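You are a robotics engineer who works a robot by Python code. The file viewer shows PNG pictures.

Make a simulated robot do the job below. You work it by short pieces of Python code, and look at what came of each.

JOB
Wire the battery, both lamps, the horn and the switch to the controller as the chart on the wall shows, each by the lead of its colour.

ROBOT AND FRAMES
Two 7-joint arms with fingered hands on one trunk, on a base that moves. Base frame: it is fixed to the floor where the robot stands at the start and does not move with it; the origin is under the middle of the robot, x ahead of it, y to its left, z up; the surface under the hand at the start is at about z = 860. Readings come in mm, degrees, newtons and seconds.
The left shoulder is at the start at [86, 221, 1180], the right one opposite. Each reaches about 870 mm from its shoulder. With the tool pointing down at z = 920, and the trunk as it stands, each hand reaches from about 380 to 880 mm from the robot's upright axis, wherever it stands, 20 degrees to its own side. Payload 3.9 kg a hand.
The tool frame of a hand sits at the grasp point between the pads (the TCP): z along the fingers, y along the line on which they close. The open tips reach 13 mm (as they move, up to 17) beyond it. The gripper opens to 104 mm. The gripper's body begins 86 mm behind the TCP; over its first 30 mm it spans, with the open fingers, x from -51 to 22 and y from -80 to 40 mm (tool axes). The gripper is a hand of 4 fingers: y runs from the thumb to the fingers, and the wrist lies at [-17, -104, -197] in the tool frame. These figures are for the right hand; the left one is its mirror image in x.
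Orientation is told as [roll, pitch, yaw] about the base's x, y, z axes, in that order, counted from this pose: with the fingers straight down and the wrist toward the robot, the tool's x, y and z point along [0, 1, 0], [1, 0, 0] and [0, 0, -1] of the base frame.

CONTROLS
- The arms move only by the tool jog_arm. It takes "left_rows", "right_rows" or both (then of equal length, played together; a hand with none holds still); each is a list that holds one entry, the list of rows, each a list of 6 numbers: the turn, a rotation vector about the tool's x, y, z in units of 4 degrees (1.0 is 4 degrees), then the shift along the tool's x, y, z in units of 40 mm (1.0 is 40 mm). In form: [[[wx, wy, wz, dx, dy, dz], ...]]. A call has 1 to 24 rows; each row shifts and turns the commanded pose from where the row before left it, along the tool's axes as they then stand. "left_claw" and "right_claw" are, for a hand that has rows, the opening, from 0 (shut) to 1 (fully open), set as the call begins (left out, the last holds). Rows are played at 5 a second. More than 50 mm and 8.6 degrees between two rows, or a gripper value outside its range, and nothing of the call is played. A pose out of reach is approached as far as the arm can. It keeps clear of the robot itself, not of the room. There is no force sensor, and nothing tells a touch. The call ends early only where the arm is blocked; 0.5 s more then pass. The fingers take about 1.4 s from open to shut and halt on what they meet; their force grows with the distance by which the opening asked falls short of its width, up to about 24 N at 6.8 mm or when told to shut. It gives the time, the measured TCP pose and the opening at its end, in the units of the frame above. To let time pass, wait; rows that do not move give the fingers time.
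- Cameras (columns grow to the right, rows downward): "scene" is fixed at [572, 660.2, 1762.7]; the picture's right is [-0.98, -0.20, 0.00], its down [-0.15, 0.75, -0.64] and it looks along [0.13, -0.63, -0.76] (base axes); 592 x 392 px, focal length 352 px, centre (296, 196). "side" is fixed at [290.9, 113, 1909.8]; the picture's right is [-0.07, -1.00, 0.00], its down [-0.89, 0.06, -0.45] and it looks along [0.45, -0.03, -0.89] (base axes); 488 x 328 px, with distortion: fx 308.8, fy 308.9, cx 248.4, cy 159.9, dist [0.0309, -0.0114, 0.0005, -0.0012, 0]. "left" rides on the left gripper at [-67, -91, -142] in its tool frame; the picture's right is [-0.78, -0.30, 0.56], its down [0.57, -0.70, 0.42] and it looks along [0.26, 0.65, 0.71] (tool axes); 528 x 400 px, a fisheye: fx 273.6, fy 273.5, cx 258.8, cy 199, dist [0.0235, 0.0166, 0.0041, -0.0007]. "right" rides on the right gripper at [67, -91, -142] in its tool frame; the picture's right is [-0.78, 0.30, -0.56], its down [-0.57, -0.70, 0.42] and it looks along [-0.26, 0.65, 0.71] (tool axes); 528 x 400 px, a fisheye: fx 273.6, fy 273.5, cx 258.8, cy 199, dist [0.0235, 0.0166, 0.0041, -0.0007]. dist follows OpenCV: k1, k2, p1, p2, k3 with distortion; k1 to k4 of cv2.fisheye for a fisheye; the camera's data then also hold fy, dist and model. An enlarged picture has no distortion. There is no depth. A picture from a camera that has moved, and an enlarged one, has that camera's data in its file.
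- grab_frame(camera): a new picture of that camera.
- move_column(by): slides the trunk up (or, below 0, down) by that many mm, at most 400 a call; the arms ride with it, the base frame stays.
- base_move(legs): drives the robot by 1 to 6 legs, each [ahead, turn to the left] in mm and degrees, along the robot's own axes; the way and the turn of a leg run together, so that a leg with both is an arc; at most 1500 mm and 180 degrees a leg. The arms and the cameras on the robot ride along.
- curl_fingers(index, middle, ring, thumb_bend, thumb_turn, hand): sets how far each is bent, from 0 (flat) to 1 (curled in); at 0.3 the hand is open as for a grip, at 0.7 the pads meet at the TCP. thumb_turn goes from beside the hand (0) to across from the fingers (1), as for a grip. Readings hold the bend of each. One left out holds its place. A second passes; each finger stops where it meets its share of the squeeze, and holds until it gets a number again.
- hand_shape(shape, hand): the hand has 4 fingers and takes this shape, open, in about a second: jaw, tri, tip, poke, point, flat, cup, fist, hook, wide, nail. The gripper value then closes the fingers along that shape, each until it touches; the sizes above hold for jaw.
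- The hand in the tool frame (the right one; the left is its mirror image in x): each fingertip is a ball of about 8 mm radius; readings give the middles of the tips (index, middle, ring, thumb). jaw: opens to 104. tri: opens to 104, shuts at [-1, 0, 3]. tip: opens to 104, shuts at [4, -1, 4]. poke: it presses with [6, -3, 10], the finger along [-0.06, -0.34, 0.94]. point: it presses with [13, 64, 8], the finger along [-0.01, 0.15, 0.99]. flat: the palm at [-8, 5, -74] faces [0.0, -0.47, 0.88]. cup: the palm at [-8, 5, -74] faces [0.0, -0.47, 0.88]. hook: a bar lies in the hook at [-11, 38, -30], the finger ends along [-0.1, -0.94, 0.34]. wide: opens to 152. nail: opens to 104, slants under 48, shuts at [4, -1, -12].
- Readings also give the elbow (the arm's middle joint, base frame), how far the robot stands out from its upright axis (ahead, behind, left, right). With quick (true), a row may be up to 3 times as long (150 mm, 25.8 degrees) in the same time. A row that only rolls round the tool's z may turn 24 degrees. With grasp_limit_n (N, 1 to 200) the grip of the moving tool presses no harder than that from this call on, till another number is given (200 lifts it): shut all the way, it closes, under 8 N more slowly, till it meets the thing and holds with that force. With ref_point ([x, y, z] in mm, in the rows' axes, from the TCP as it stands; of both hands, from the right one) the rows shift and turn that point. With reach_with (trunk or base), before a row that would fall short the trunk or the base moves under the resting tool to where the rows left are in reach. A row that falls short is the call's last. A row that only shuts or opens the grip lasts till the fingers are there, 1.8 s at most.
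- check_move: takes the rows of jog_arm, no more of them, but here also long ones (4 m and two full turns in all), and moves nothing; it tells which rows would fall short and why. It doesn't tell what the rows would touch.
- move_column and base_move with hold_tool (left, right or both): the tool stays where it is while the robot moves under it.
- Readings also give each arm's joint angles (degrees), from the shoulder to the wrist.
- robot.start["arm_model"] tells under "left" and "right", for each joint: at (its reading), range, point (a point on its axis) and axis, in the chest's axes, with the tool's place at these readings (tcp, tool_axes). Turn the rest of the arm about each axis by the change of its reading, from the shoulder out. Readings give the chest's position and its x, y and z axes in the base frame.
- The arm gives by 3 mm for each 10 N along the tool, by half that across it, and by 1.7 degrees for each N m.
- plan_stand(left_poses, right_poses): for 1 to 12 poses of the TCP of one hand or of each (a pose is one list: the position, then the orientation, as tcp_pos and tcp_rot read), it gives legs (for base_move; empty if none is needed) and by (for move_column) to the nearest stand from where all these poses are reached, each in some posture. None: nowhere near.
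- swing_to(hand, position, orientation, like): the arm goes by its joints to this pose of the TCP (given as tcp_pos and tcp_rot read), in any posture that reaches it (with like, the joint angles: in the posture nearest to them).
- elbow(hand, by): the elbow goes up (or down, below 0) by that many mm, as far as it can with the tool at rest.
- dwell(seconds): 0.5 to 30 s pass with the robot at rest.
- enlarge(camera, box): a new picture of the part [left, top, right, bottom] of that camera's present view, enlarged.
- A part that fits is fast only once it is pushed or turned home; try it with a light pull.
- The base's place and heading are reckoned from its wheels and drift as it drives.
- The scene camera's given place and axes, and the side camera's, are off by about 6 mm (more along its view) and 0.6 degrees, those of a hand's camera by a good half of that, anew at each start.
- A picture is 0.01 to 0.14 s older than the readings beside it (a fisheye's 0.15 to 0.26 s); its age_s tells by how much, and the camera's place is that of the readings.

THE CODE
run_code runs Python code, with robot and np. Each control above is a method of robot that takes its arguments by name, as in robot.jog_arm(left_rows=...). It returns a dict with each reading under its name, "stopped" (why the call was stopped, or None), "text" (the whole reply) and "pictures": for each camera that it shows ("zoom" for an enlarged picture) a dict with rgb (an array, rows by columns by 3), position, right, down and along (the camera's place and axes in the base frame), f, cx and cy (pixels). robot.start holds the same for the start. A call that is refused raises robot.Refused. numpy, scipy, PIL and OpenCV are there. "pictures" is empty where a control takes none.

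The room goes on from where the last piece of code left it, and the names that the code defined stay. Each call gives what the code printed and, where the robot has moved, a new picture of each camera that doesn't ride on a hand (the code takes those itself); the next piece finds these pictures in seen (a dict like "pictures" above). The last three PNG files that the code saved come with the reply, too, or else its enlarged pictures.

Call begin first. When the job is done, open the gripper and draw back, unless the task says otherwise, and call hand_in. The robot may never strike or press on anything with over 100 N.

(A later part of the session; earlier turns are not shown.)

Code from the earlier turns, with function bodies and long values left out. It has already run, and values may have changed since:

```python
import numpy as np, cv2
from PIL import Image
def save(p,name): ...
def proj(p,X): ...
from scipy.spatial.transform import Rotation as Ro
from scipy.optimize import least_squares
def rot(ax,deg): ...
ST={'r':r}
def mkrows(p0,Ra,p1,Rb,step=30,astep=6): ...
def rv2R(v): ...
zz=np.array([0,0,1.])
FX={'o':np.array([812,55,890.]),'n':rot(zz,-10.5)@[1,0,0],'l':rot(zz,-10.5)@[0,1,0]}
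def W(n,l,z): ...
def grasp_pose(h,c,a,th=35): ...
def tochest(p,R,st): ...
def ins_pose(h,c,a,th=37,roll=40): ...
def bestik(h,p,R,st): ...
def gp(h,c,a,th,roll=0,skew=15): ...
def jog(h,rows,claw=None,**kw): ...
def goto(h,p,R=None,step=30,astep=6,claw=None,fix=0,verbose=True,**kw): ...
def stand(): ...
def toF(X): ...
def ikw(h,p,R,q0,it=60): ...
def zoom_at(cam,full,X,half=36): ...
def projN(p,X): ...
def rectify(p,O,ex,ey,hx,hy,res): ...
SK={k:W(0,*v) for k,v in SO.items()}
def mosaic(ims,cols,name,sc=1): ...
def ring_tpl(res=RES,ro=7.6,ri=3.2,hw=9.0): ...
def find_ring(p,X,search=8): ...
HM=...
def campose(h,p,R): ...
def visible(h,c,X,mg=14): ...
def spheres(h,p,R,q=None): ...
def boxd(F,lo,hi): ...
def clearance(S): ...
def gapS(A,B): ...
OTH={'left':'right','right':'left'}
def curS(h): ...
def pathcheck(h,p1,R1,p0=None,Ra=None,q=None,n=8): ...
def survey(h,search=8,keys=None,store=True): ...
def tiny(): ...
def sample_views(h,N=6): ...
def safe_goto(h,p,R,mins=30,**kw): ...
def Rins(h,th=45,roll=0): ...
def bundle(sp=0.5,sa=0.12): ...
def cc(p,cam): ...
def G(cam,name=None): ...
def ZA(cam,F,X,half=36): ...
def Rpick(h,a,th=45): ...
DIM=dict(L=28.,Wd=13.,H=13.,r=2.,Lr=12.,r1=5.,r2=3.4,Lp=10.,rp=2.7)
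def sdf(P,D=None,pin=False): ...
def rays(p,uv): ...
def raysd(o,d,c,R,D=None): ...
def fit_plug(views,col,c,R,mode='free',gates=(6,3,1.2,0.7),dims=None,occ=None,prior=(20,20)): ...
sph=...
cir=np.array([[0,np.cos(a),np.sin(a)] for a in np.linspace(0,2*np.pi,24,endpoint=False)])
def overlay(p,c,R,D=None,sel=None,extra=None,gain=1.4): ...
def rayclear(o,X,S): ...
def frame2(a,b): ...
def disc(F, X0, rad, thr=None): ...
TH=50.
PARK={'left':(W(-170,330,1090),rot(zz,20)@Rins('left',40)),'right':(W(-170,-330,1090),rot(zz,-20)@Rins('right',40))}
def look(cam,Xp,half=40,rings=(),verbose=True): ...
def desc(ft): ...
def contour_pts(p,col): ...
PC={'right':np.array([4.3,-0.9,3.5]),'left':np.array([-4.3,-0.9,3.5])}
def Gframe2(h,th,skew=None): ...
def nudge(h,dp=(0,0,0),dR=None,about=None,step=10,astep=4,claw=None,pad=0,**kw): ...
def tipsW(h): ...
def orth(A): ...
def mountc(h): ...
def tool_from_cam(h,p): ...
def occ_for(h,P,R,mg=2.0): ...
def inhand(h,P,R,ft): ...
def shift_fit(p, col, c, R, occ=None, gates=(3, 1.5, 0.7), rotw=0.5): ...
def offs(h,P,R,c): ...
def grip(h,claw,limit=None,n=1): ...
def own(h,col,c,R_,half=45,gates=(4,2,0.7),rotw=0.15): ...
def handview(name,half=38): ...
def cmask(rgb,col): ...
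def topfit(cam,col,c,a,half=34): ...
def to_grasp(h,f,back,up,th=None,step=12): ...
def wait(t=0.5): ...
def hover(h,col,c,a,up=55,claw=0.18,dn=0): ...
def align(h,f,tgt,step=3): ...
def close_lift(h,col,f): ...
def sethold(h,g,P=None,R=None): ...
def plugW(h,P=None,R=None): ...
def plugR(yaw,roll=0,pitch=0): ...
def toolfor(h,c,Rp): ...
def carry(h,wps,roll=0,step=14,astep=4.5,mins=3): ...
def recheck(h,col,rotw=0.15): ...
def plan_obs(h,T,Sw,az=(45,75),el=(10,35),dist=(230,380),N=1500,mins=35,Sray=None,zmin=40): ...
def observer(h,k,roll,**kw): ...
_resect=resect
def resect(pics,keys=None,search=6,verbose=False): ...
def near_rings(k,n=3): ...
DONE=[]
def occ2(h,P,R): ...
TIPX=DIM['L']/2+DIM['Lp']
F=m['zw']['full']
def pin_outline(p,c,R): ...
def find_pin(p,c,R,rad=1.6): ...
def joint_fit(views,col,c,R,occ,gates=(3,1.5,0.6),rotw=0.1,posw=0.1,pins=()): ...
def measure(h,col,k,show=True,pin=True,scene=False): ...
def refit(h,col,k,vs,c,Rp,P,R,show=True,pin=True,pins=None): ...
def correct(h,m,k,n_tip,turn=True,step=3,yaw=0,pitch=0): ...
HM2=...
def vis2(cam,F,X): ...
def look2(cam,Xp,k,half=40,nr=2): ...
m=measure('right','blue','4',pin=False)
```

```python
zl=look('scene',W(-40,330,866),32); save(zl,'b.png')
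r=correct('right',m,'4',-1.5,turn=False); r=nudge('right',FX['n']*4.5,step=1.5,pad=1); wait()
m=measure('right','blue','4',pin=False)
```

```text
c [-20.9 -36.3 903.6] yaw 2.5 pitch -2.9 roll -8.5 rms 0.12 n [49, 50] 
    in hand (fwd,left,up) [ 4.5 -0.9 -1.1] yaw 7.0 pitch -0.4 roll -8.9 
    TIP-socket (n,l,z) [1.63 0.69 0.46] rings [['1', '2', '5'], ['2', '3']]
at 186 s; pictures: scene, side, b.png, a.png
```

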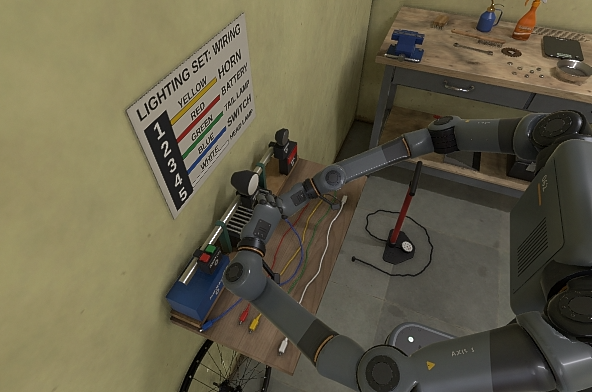

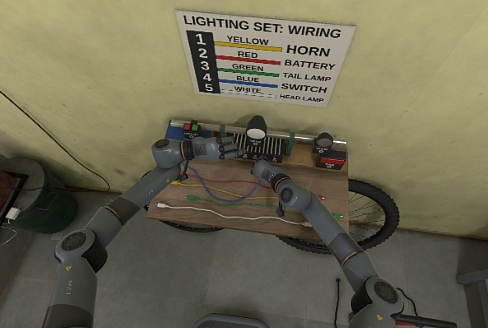

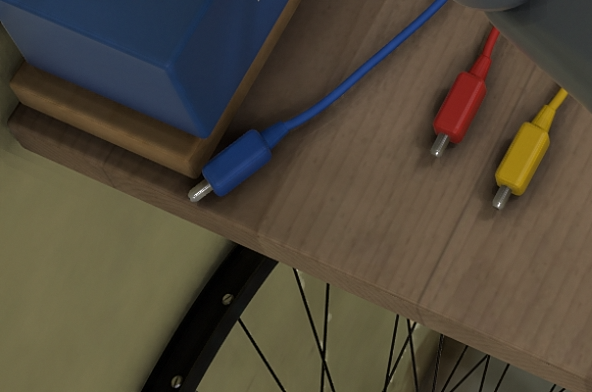

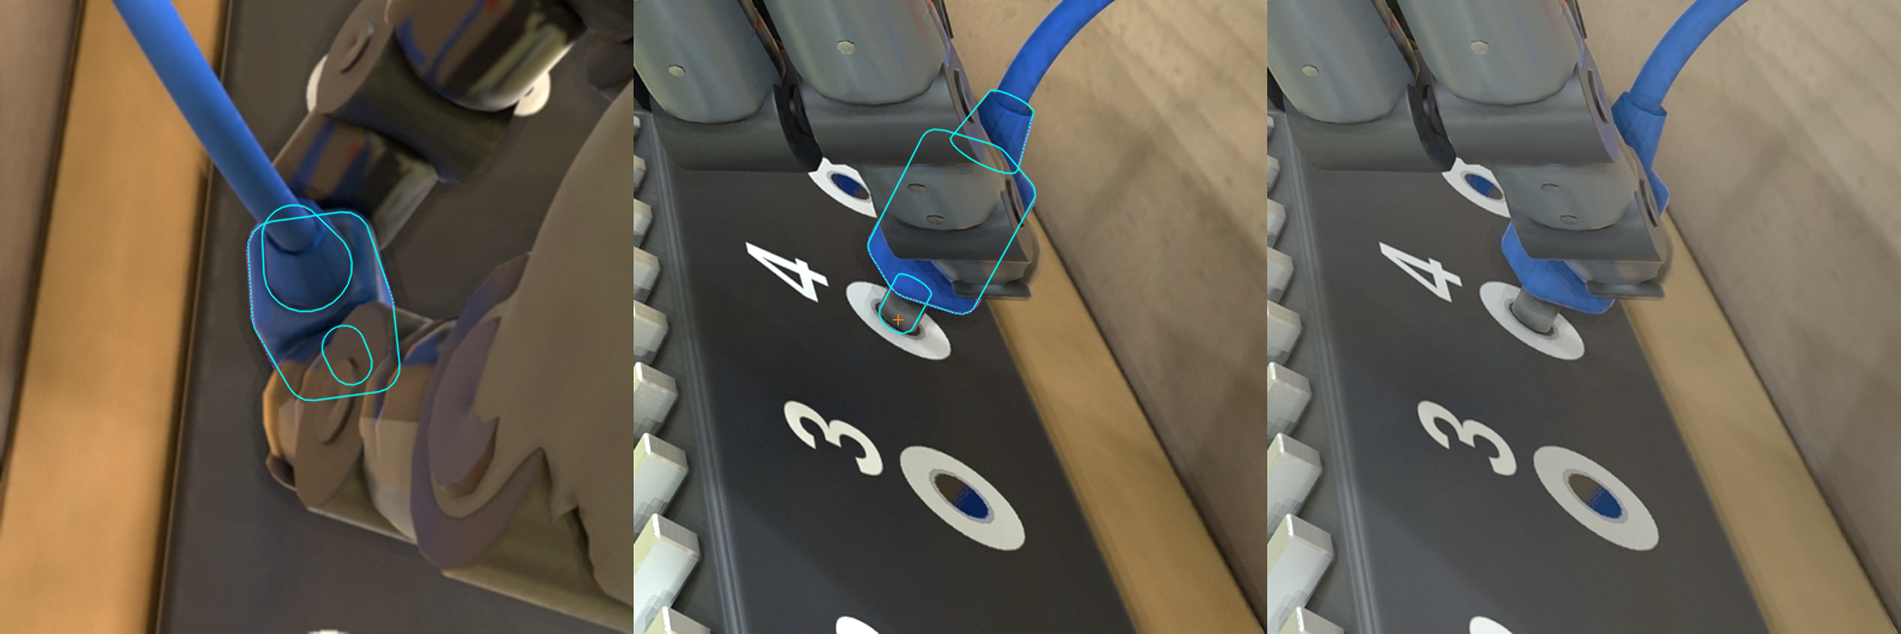

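```python
sethold('right',m)
r=nudge('right',FX['n']*3,step=1,pad=1); print(r['right_fingertips'],r['right_finger_gap']); wait()
m=measure('right','blue','4',pin=False)
```

```text
[[7.3, 7.2, 3.5], [-11.2, -2.2, -58.0], [-30.0, -4.0, -65.0], [-2.8, -12.3, 2.4]] 6.0
c [-19.1 -35.8 903.9] yaw 1.5 pitch -3.8 roll -7.6 rms 0.14 n [45, 50] 
    in hand (fwd,left,up) [ 3.9 -1.  -1.7] yaw 5.8 pitch -1.4 roll -7.9 
    TIP-socket (n,l,z) [3.47 0.76 0.43] rings [['1', '2', '5'], ['2', '3']]
at 187 s; pictures: scene, side, a.png
```

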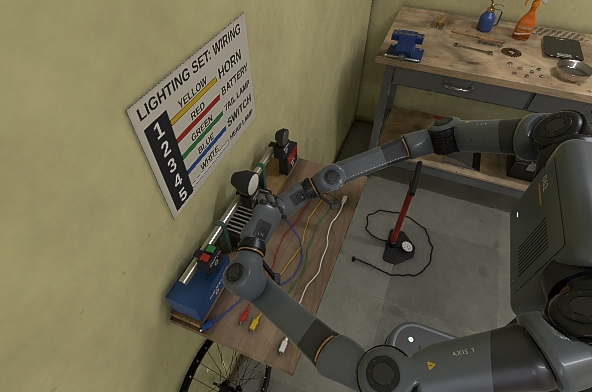

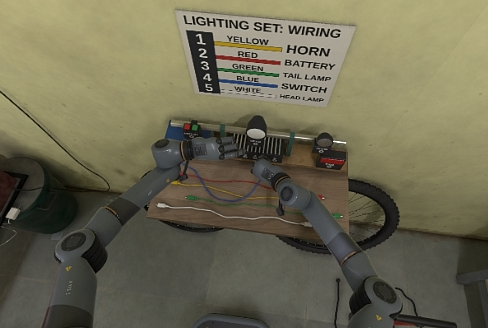

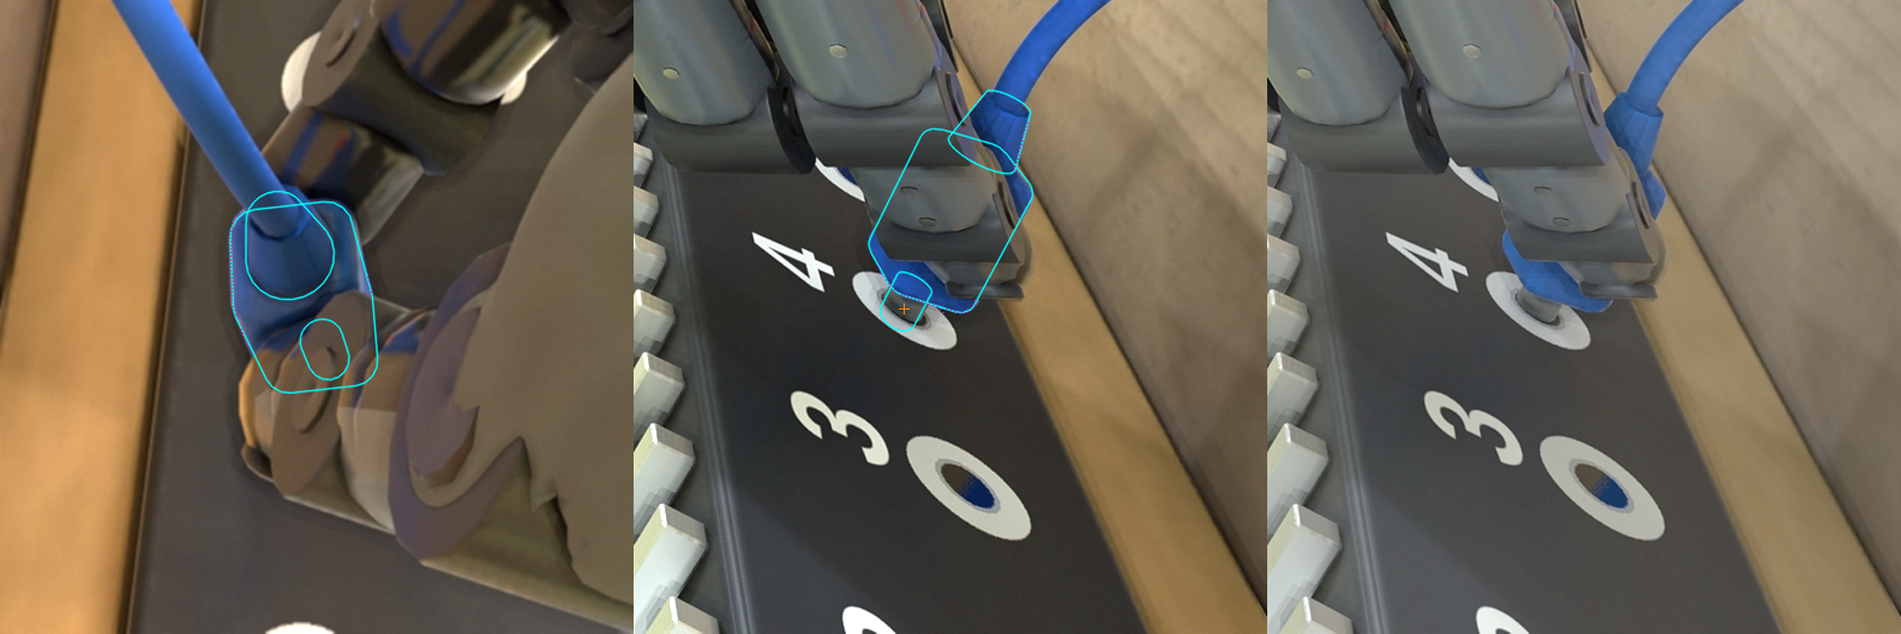

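```python
sethold('right',m)
r=nudge('right',FX['n']*3.5-zz*1.0,step=1.2,pad=1); print(r['right_fingertips'],r['right_finger_gap']); wait()
m=measure('right','blue','4',pin=False)
```

```text
[[7.3, 7.2, 3.5], [-11.2, -2.2, -58.0], [-30.0, -4.0, -65.0], [-0.4, -13.5, 3.1]] 6.0
c [-18.  -35.8 903.2] yaw 0.3 pitch -2.4 roll -6.2 rms 0.11 n [48, 51] 
    in hand (fwd,left,up) [ 3.1 -1.2 -1.6] yaw 4.4 pitch 0.1 roll -6.4 
    TIP-socket (n,l,z) [4.57 0.32 0.26] rings [['1', '2', '5'], ['2', '3']]
at 189 s; pictures: scene, side, a.png
```

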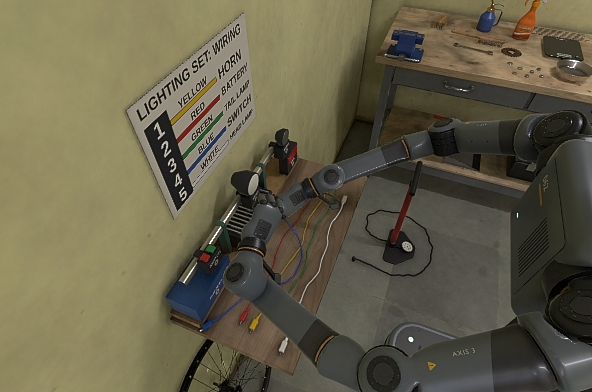

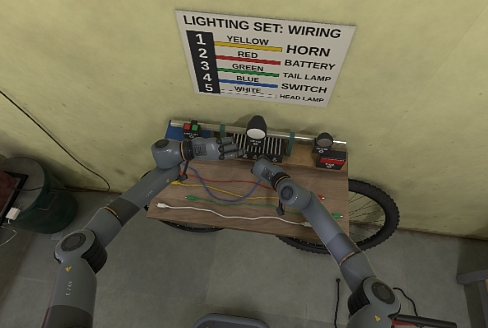

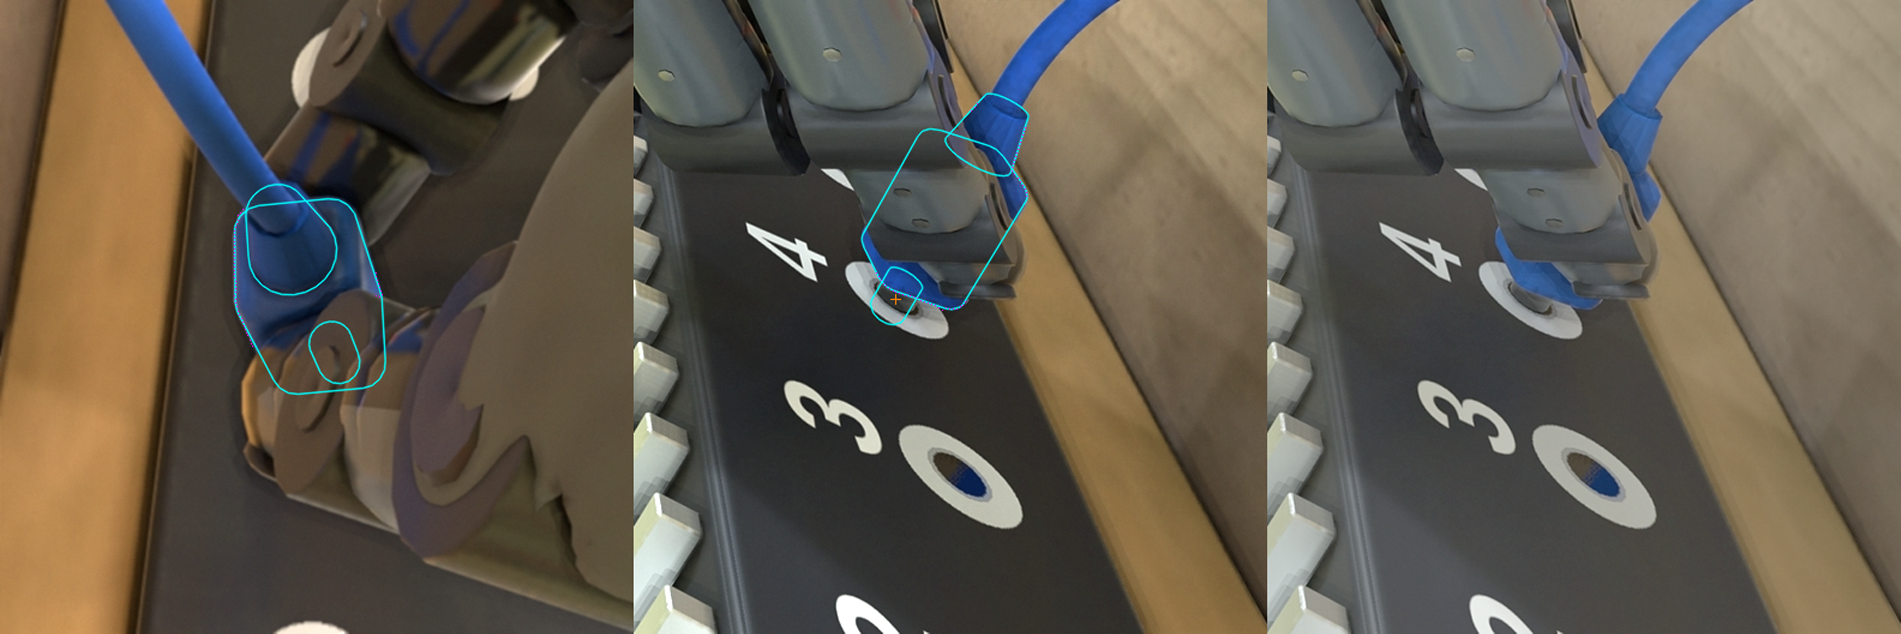

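```python
sethold('right',m)
def pinchF(m,h): return toF(m['P']+m['Rt']@PC[h])
print('pinch before',pinchF(m,'right'))
r=nudge('right',FX['n']*3.0,step=1.0,pad=1); print(r['right_fingertips'],r['right_finger_gap']); wait()
m=measure('right','blue','4',pin=False); print('pinch',pinchF(m,'right'))
```

```text
pinch before [-21.02 -34.39 904.96]
[[7.3, 7.2, 3.5], [-11.2, -2.2, -58.0], [-30.0, -4.0, -65.0], [0.2, -12.9, 3.7]] 6.0
c [-14.6 -35.4 902.8] yaw -0.8 pitch -1.5 roll -4.8 rms 0.11 n [45, 54] 
    in hand (fwd,left,up) [ 3.4 -1.2 -1.9] yaw 3.4 pitch 1.0 roll -5.1 
    TIP-socket (n,l,z) [8.06 0.26 0.22] rings [['1', '2', '5'], ['2', '3']]
pinch [-17.75 -34.01 904.81]
at 191 s; pictures: scene, side, a.png
```

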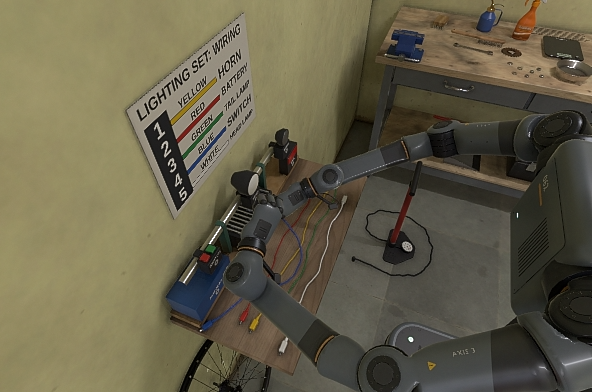

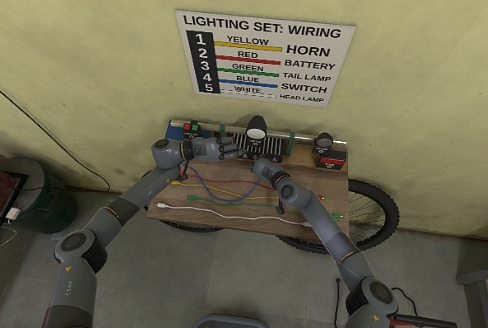

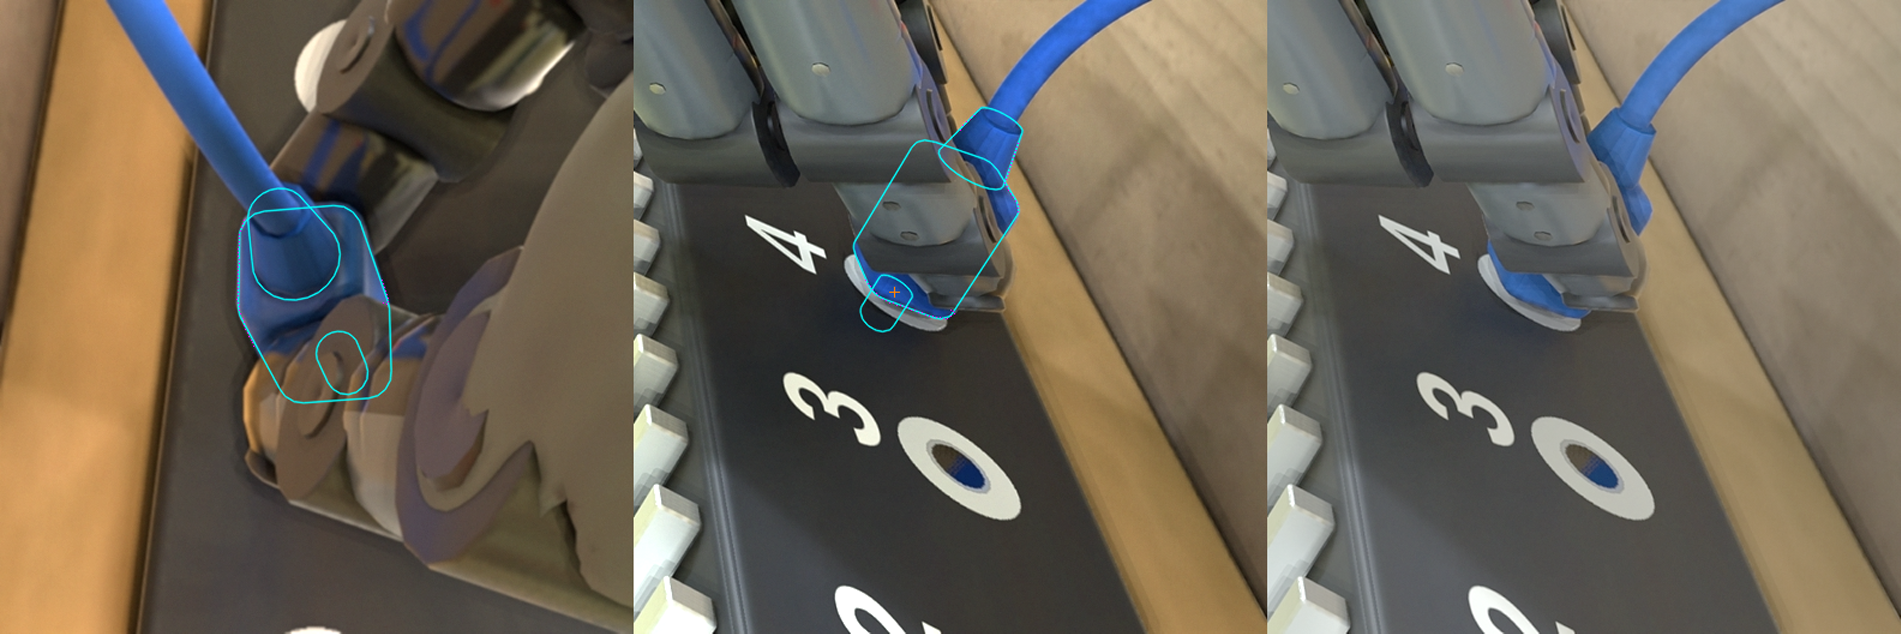

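```python
sethold('right',m)
r=nudge('right',FX['n']*2.5,step=1.0,pad=1); print(r['right_fingertips'],r['right_finger_gap']); wait()
m=measure('right','blue','4',pin=False); print('pinch',pinchF(m,'right'))
```

```text
[[7.3, 7.2, 3.5], [-11.2, -2.2, -58.0], [-30.0, -4.0, -65.0], [-1.6, -12.7, 2.3]] 5.7
c [-13.4 -36.  902.5] yaw 0.7 pitch -0.5 roll -5.3 rms 0.16 n [49, 55] 
    in hand (fwd,left,up) [ 3.4 -1.3 -1.6] yaw 4.9 pitch 2.1 roll -5.6 
    TIP-socket (n,l,z) [9.23 0.32 0.32] rings [['1', '2', '5'], ['2', '3']]
pinch [-16.64 -34.37 904.3 ]
at 192 s; pictures: scene, side, a.png
```

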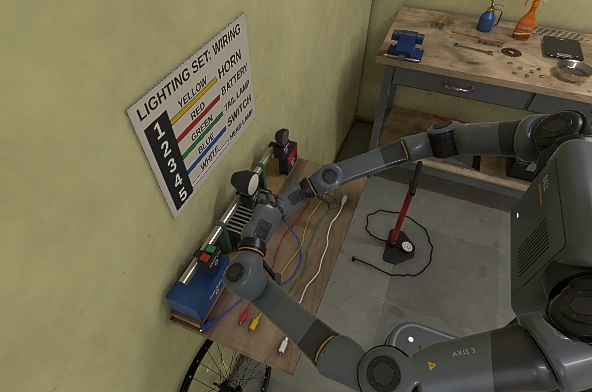

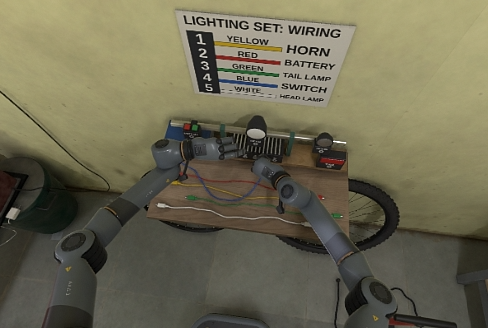

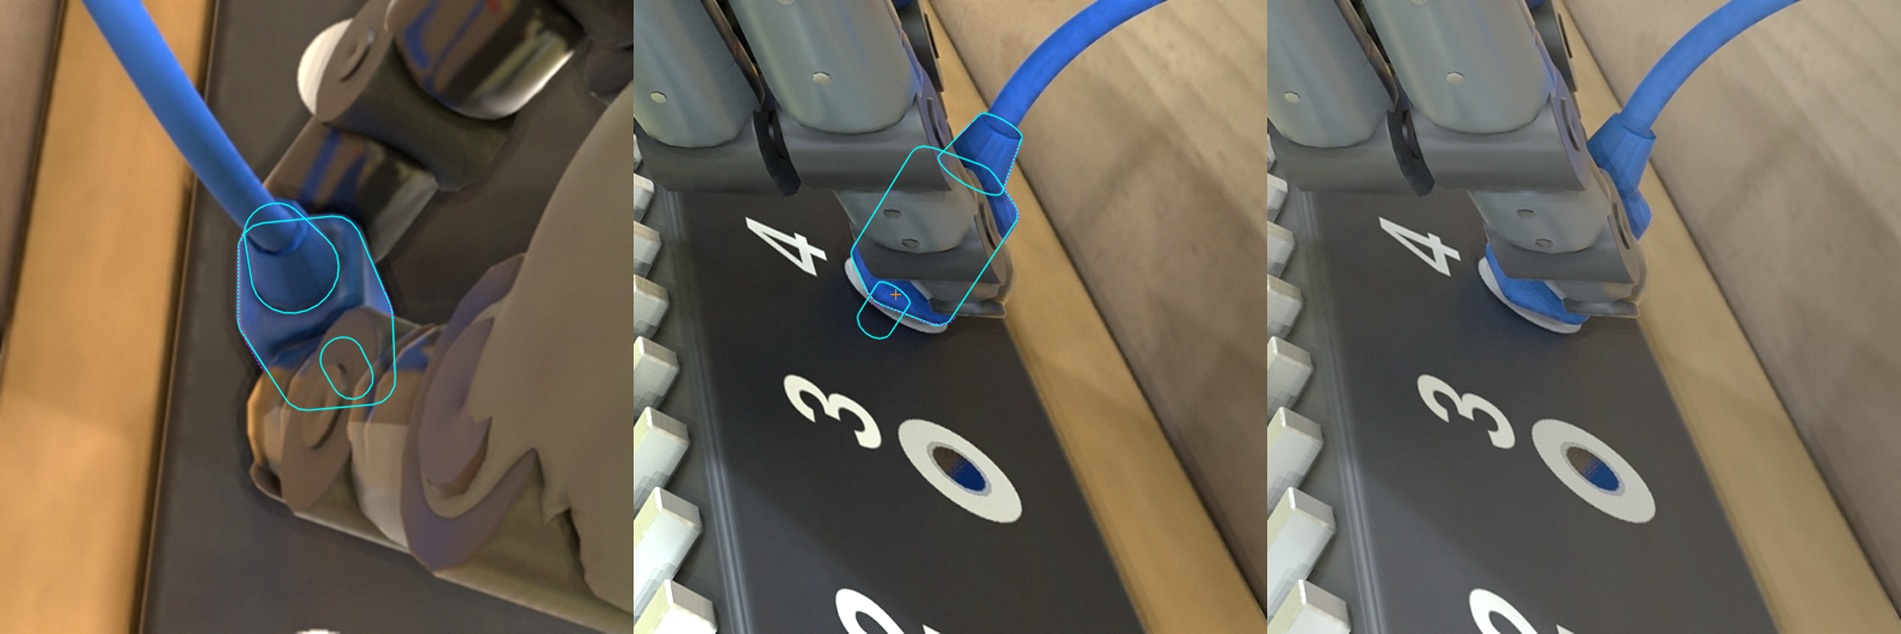

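```python
sethold('right',m); ims=[]
for d in (1.5,-6.5,-2.5):
    r=nudge('right',FX['n']*d,step=1.2,pad=1); wait()
    m=measure('right','blue','4',pin=False,show=False); sethold('right',m); print(d,'pinch',pinchF(m,'right'),r['right_fingertips'][3]); ims.append(m['ims'][1])
mosaic(ims,3,'a.png',1.1)
```

```text
c [-13.3 -36.  902.5] yaw 0.9 pitch -0.2 roll -5.3 rms 0.14 n [50, 54] 
    in hand (fwd,left,up) [ 3.2 -1.5 -1.7] yaw 5.0 pitch 2.5 roll -5.6 
    TIP-socket (n,l,z) [9.3  0.32 0.4 ] rings [['1', '2', '5'], ['2', '3']]
1.5 pinch [-16.36 -34.34 904.27] [-1.6, -12.7, 2.3]
c [-13.2 -36.1 902.3] yaw 1.2 pitch 0.1 roll -5.6 rms 0.14 n [47, 53] 
    in hand (fwd,left,up) [ 4.1 -1.6 -1.6] yaw 5.5 pitch 2.5 roll -5.9 
    TIP-socket (n,l,z) [9.42 0.38 0.34] rings [['1', '2', '5'], ['2', '3']]
-6.5 pinch [-17.08 -34.15 904.04] [-1.6, -12.7, 2.3]
c [-13.5 -35.5 902.1] yaw -0.2 pitch 0.2 roll -4.4 rms 0.15 n [76, 49] 
    in hand (fwd,left,up) [ 4.5 -0.4 -1.3] yaw 4.2 pitch 2.5 roll -4.6 
    TIP-socket (n,l,z) [9.13 0.44 0.19] rings [['1', '2', '5'], ['2', '3']]
-2.5 pinch [-17.91 -34.8  903.57] [-1.6, -12.7, 2.3]
at 197 s; pictures: scene, side, a.png
```

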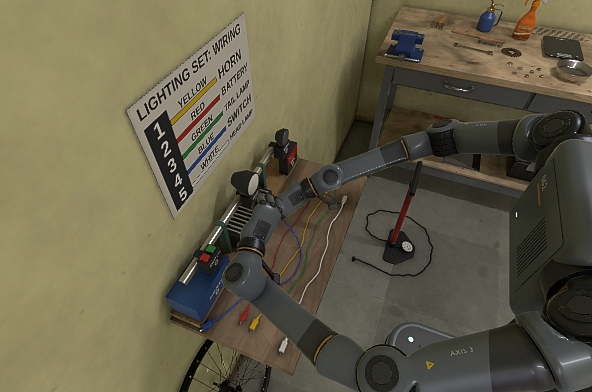

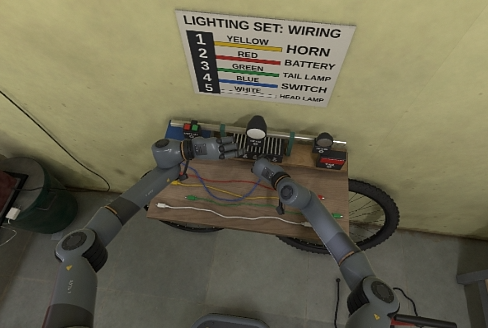

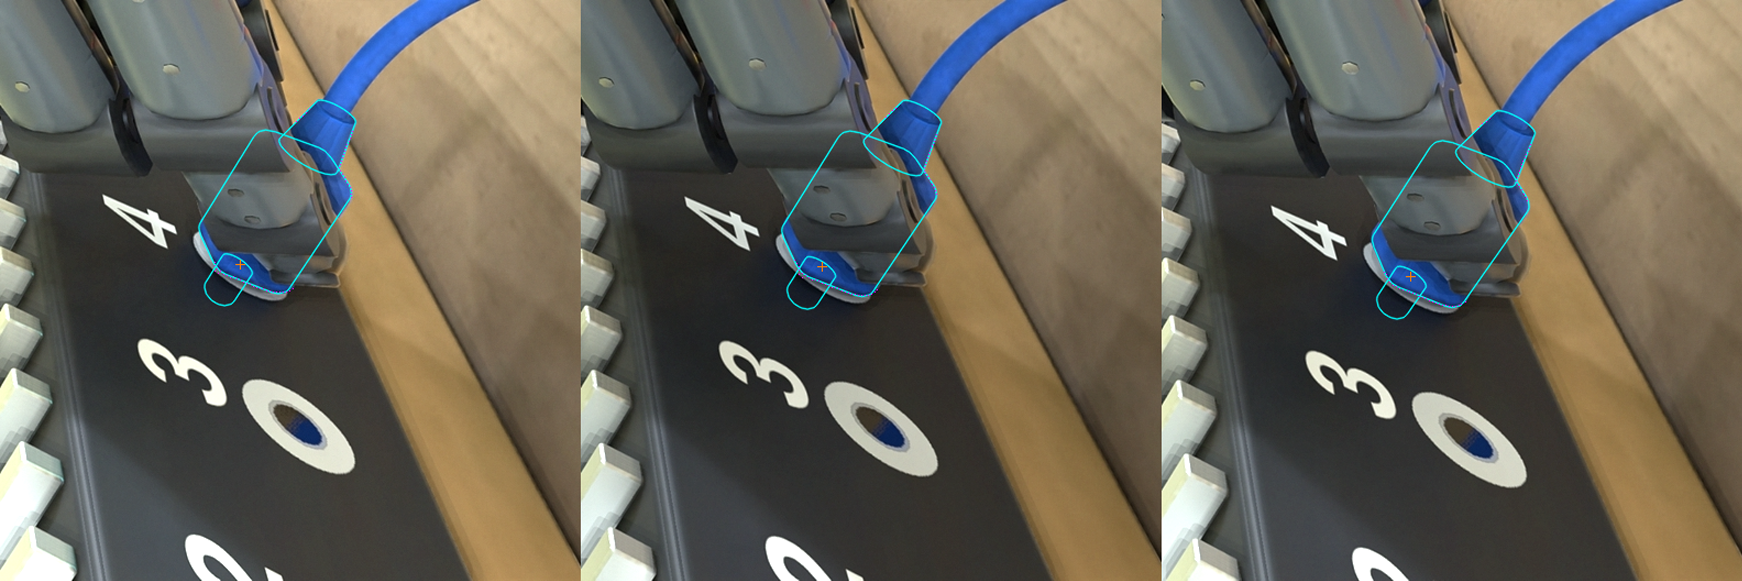

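```python
ims=[]
for d in (-2.5,9,-4.5):
    r=nudge('right',FX['n']*d,step=1.5,pad=1); wait()
    m=measure('right','blue','4',pin=False,show=False); sethold('right',m); print(d,'pinch',pinchF(m,'right'),r['right_fingertips'][3]); ims.append(m['ims'][1])
mosaic(ims,3,'a.png',1.1)
```

```text
c [-13.8 -35.9 902.1] yaw 1.5 pitch 0.1 roll -9.0 rms 0.16 n [73, 45] 
    in hand (fwd,left,up) [ 5.2 -0.1 -0.9] yaw 5.9 pitch 2.4 roll -9.2 
    TIP-socket (n,l,z) [8.87 0.68 0.17] rings [['1', '2', '5'], ['2', '3']]
-2.5 pinch [-18.85 -35.43 903.21] [-3.5, -12.0, 1.7]
c [-12.9 -34.  901.6] yaw 1.5 pitch -0.7 roll -2.0 rms 0.18 n [73, 45] 
    in hand (fwd,left,up) [ 3.6  0.2 -2.2] yaw 5.5 pitch 1.9 roll -2.3 
    TIP-socket (n,l,z) [ 9.76  2.59 -0.63] rings [['1', '2', '5'], ['2', '3']]
9 pinch [-16.41 -33.97 903.95] [0.5, -13.5, 3.2]
c [-13.6 -35.  902.1] yaw -1.5 pitch 0.1 roll -2.2 rms 0.14 n [73, 46] 
    in hand (fwd,left,up) [ 3.8 -0.6 -1.6] yaw 2.8 pitch 2.5 roll -2.3 
    TIP-socket (n,l,z) [8.97 0.37 0.12] rings [['1', '2', '5'], ['2', '3']]
-4.5 pinch [-17.34 -34.16 903.84] [-0.4, -12.9, 3.5]
at 203 s; pictures: scene, side, a.png
```

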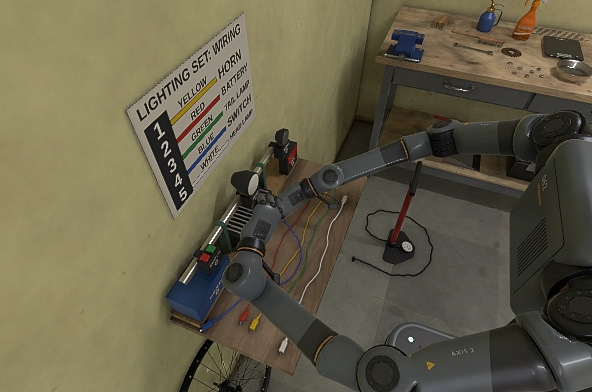

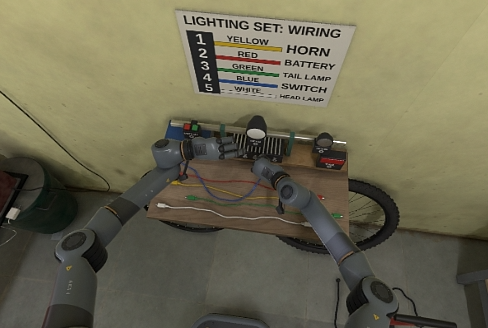

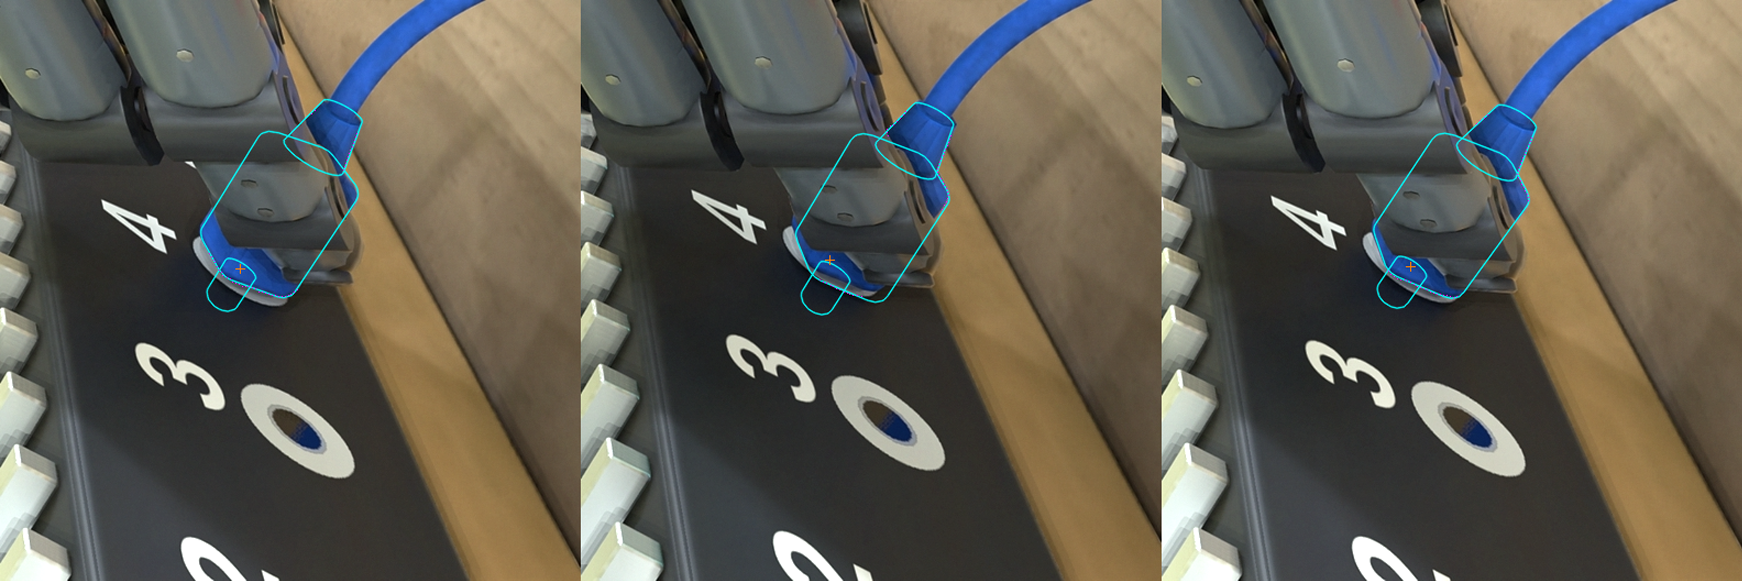

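```python
def release(h,claw=0.19,up=None):
    grip(h,claw,200,n=4)
    u=zz if up is None else up
    nudge(h,u*14-FX['n']*4,step=4); nudge(h,u*30-FX['n']*30,step=12); wait()
release('right')
SEAT={}
def seatcheck(cams,col,k,roll=0):
    c=SK[k]-FX['n']*DIM['L']/2; vs=[look2(cam,c,k,36) for cam in cams]
    f=joint_fit(vs,col,c,plugR(0,roll),lambda p,uv,nr:np.ones(len(uv),bool),rotw=0.03)
    print(k,col,desc(f),'TIP',(toF(f['c']+TIPX*f['R'][:,0])-toF(SK[k])).round(2),[v['rings'] for v in vs])
    mosaic([overlay(v,f['c'],f['R'],sel=s) for v,s in zip(vs,f['sel'])],len(vs),'a.png',1.2); SEAT[k]=f; return f
DONE.append('4'); f=seatcheck(['left','right'],'blue','4')
```

```text
grip gap 19.8 [7.7, 16.8, 4.5] [0.2, -19.7, 2.6] [0.63, 0.93, 0.95, 0.62, 1.0]
4 blue c [-13.5 -35.2 902. ] yaw -2.5 pitch 0.3 roll -4.3 rms 0.13 n [129, 143] TIP [ 9.08 -0.19  0.17] [['3', '5'], ['3', '5']]
at 207 s; pictures: scene, side, a.png
```

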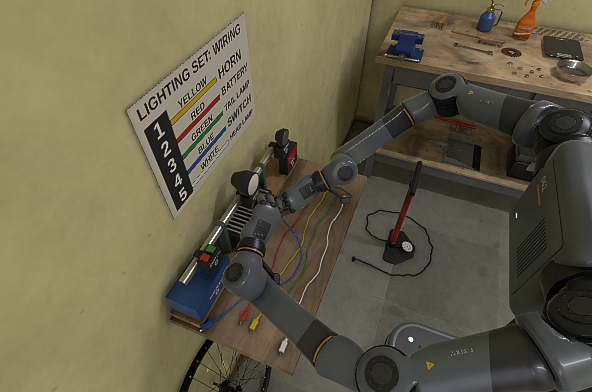

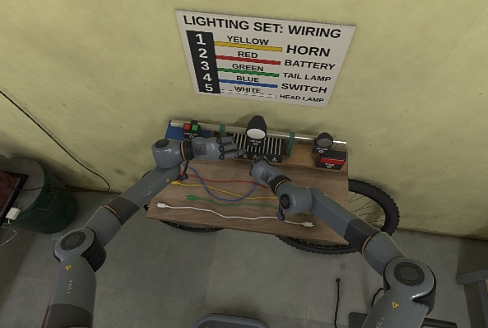

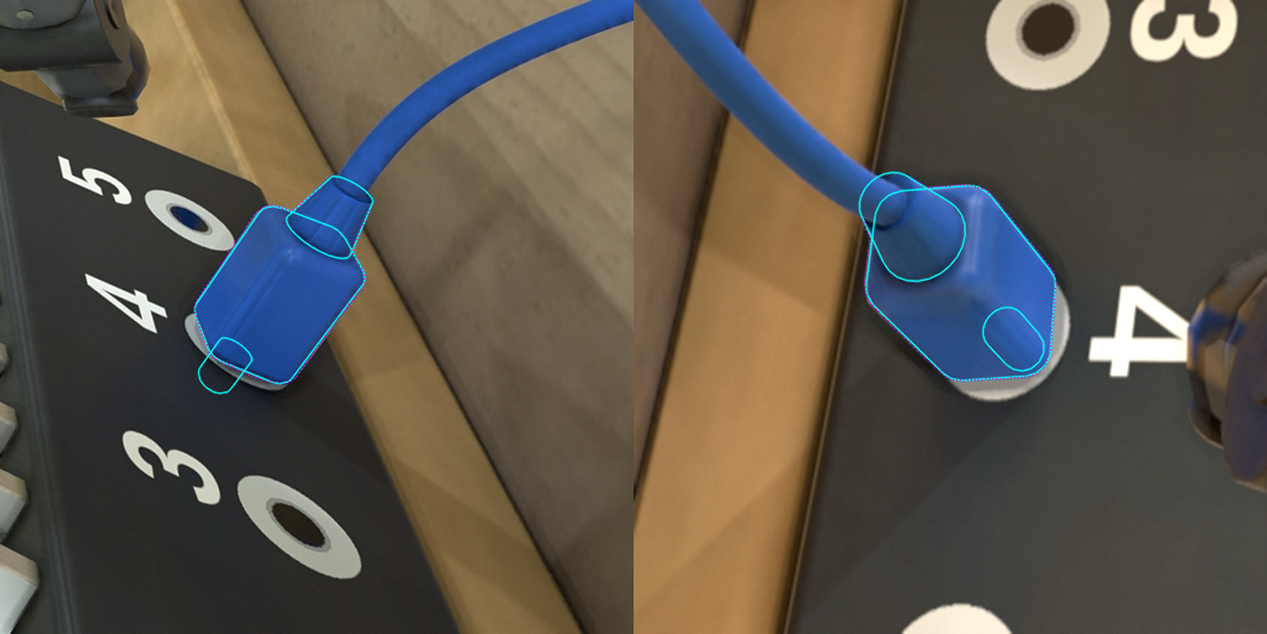

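```python
def park(h): return safe_goto(h,*PARK[h],mins=10,verbose=False)
def topmap(name='a.png',cam='side',z=864):
    F=G(cam); ims=None; tot=None
    O=W(-110,0,z); out=np.zeros((int(400/0.5)+1,int(800/0.5)+1,3),'uint8')
    for lc,sl in ((200,slice(0,801)),(-200,slice(800,1601))):
        u,v=proj(F,W(-100,lc*0.92,z)); hw=66; hh=62
        p=cc(robot.enlarge(camera=cam,box=[int(u-hw),int(v-hh),int(u+hw),int(v+hh)])['pictures']['zoom'],cam)
        out[:,sl]=rectify(p,W(-110,lc,z),-FX['l'],-FX['n'],200,200,0.5)
    out=np.clip(out*1.25,0,255).astype('uint8')
    for l in range(-400,401,100):
        x=int((400-l)*2); cv2.line(out,(x,0),(x,12),(255,255,255),1); cv2.putText(out,str(l),(x-15,28),0,0.5,(255,255,0),1)
        for n in range(0,-301,-100): cv2.drawMarker(out,(x,int((90-n)*2)),(255,255,255),cv2.MARKER_CROSS,8,1)
    for n in range(0,-301,-100): cv2.putText(out,str(n),(2,int((90-n)*2)),0,0.5,(255,255,0),1)
    Image.fromarray(out).save(name)
safe_goto('left',W(-130,150,1090),rot(zz,-15)@Rins('left',45),mins=15); park('left'); park('right'); topmap()
```

```text
left err [-1.8 -0.7  0.9] 0.14 q [ 63.  80. -79. 103. -21.  20.  53.] elbow [ 395.  647. 1284.]
at 215 s; pictures: scene, side, a.png
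```

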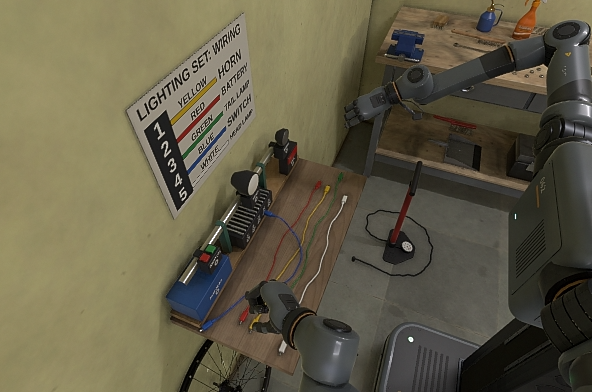

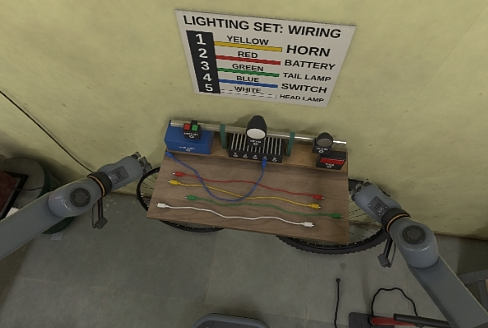

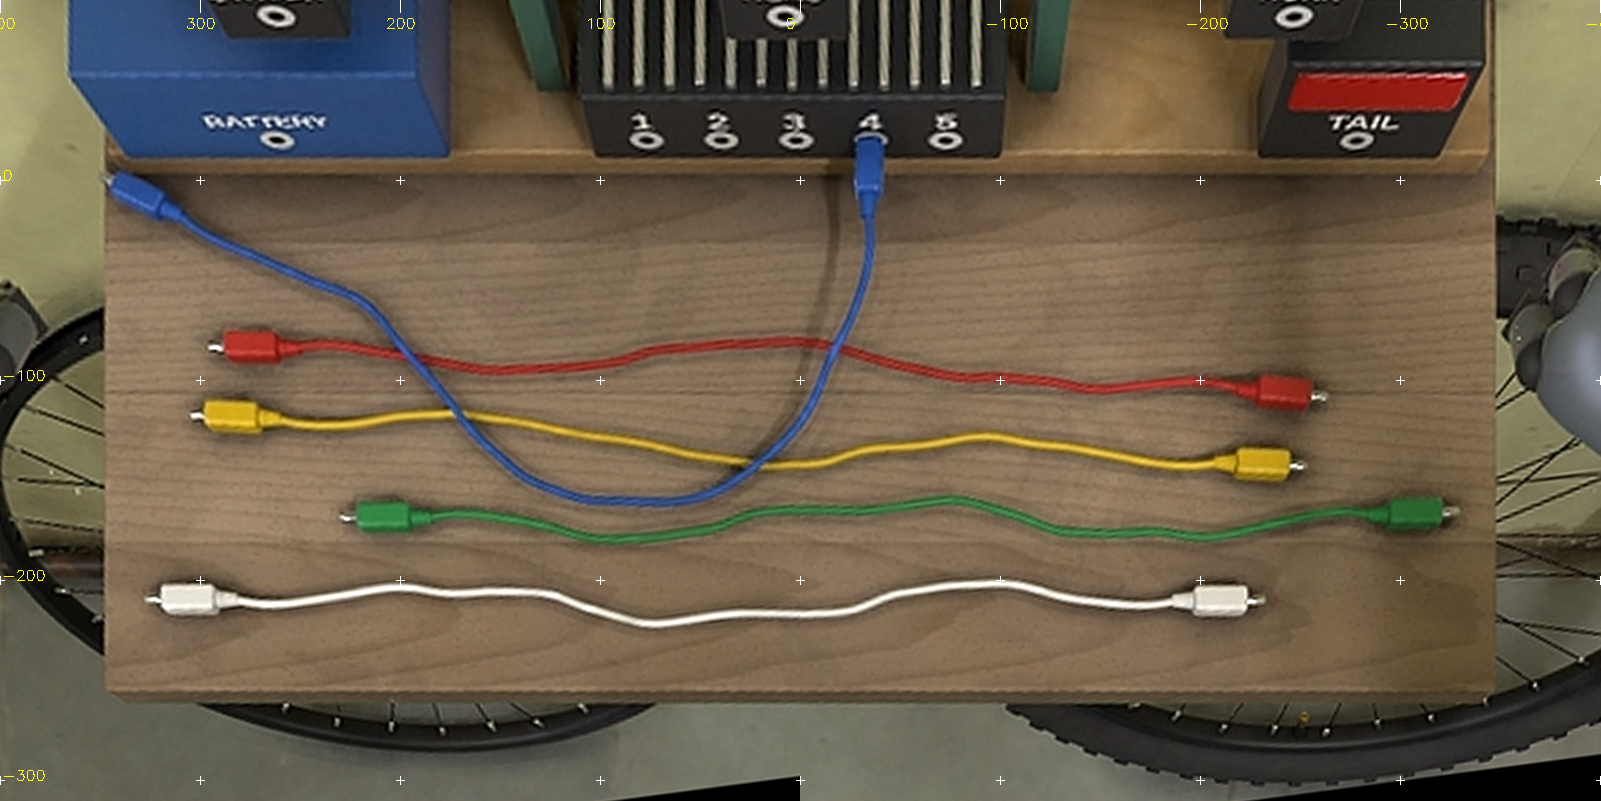

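```python
def dirF(yaw): return rot(zz,yaw)@FX['n']
def approach(h,col,n,l,yaw,back=3.0,claw=0.19,via=True,side=0.0):
    c=W(n,l,866); a=dirF(yaw)
    if via:
        safe_goto(h,*gp(h,W(min(n,-110)-10,l,985),dirF(yaw*0.5),TH),mins=10,verbose=False)
    f0=hover(h,col,c,a,claw=claw,dn=-8 if n>-70 else 0)
    if not(f0['rms']<0.2 and f0['n'][0]>70):
        print('hover fit poor'); mosaic([f0['z']['full']['rgb'],f0['im']],2,'a.png',1.2); return None
    to_grasp(h,f0,back,9,step=10)
    f1=own(h,col,f0['c'],f0['R'],rotw=0.5)
    r=align(h,f1,(back,side,-2.3),step=2); print(r[h+'_fingertips'][0],r[h+'_fingertips'][3],r[h+'_finger_gap'])
    f2=own(h,col,f0['c'],f0['R'],rotw=0.5,half=55)
    mosaic([f0['im'],f1['im'],f2['im']],3,'a.png',1.1); return f2
fl=approach('left','green',-168,208,90)
```

```text
left err [-0.4 -1.1 -0.5] 0.1 q [  73.   38. -106.   98.   25. -105.   87.] elbow [ 491.  474. 1211.]
left c [-168.2  211.7  866. ] yaw 91.0 pitch 0.0 roll 0.0 rms 0.38 n [154]
hover fit poor
at 220 s; pictures: scene, side, a.png
```

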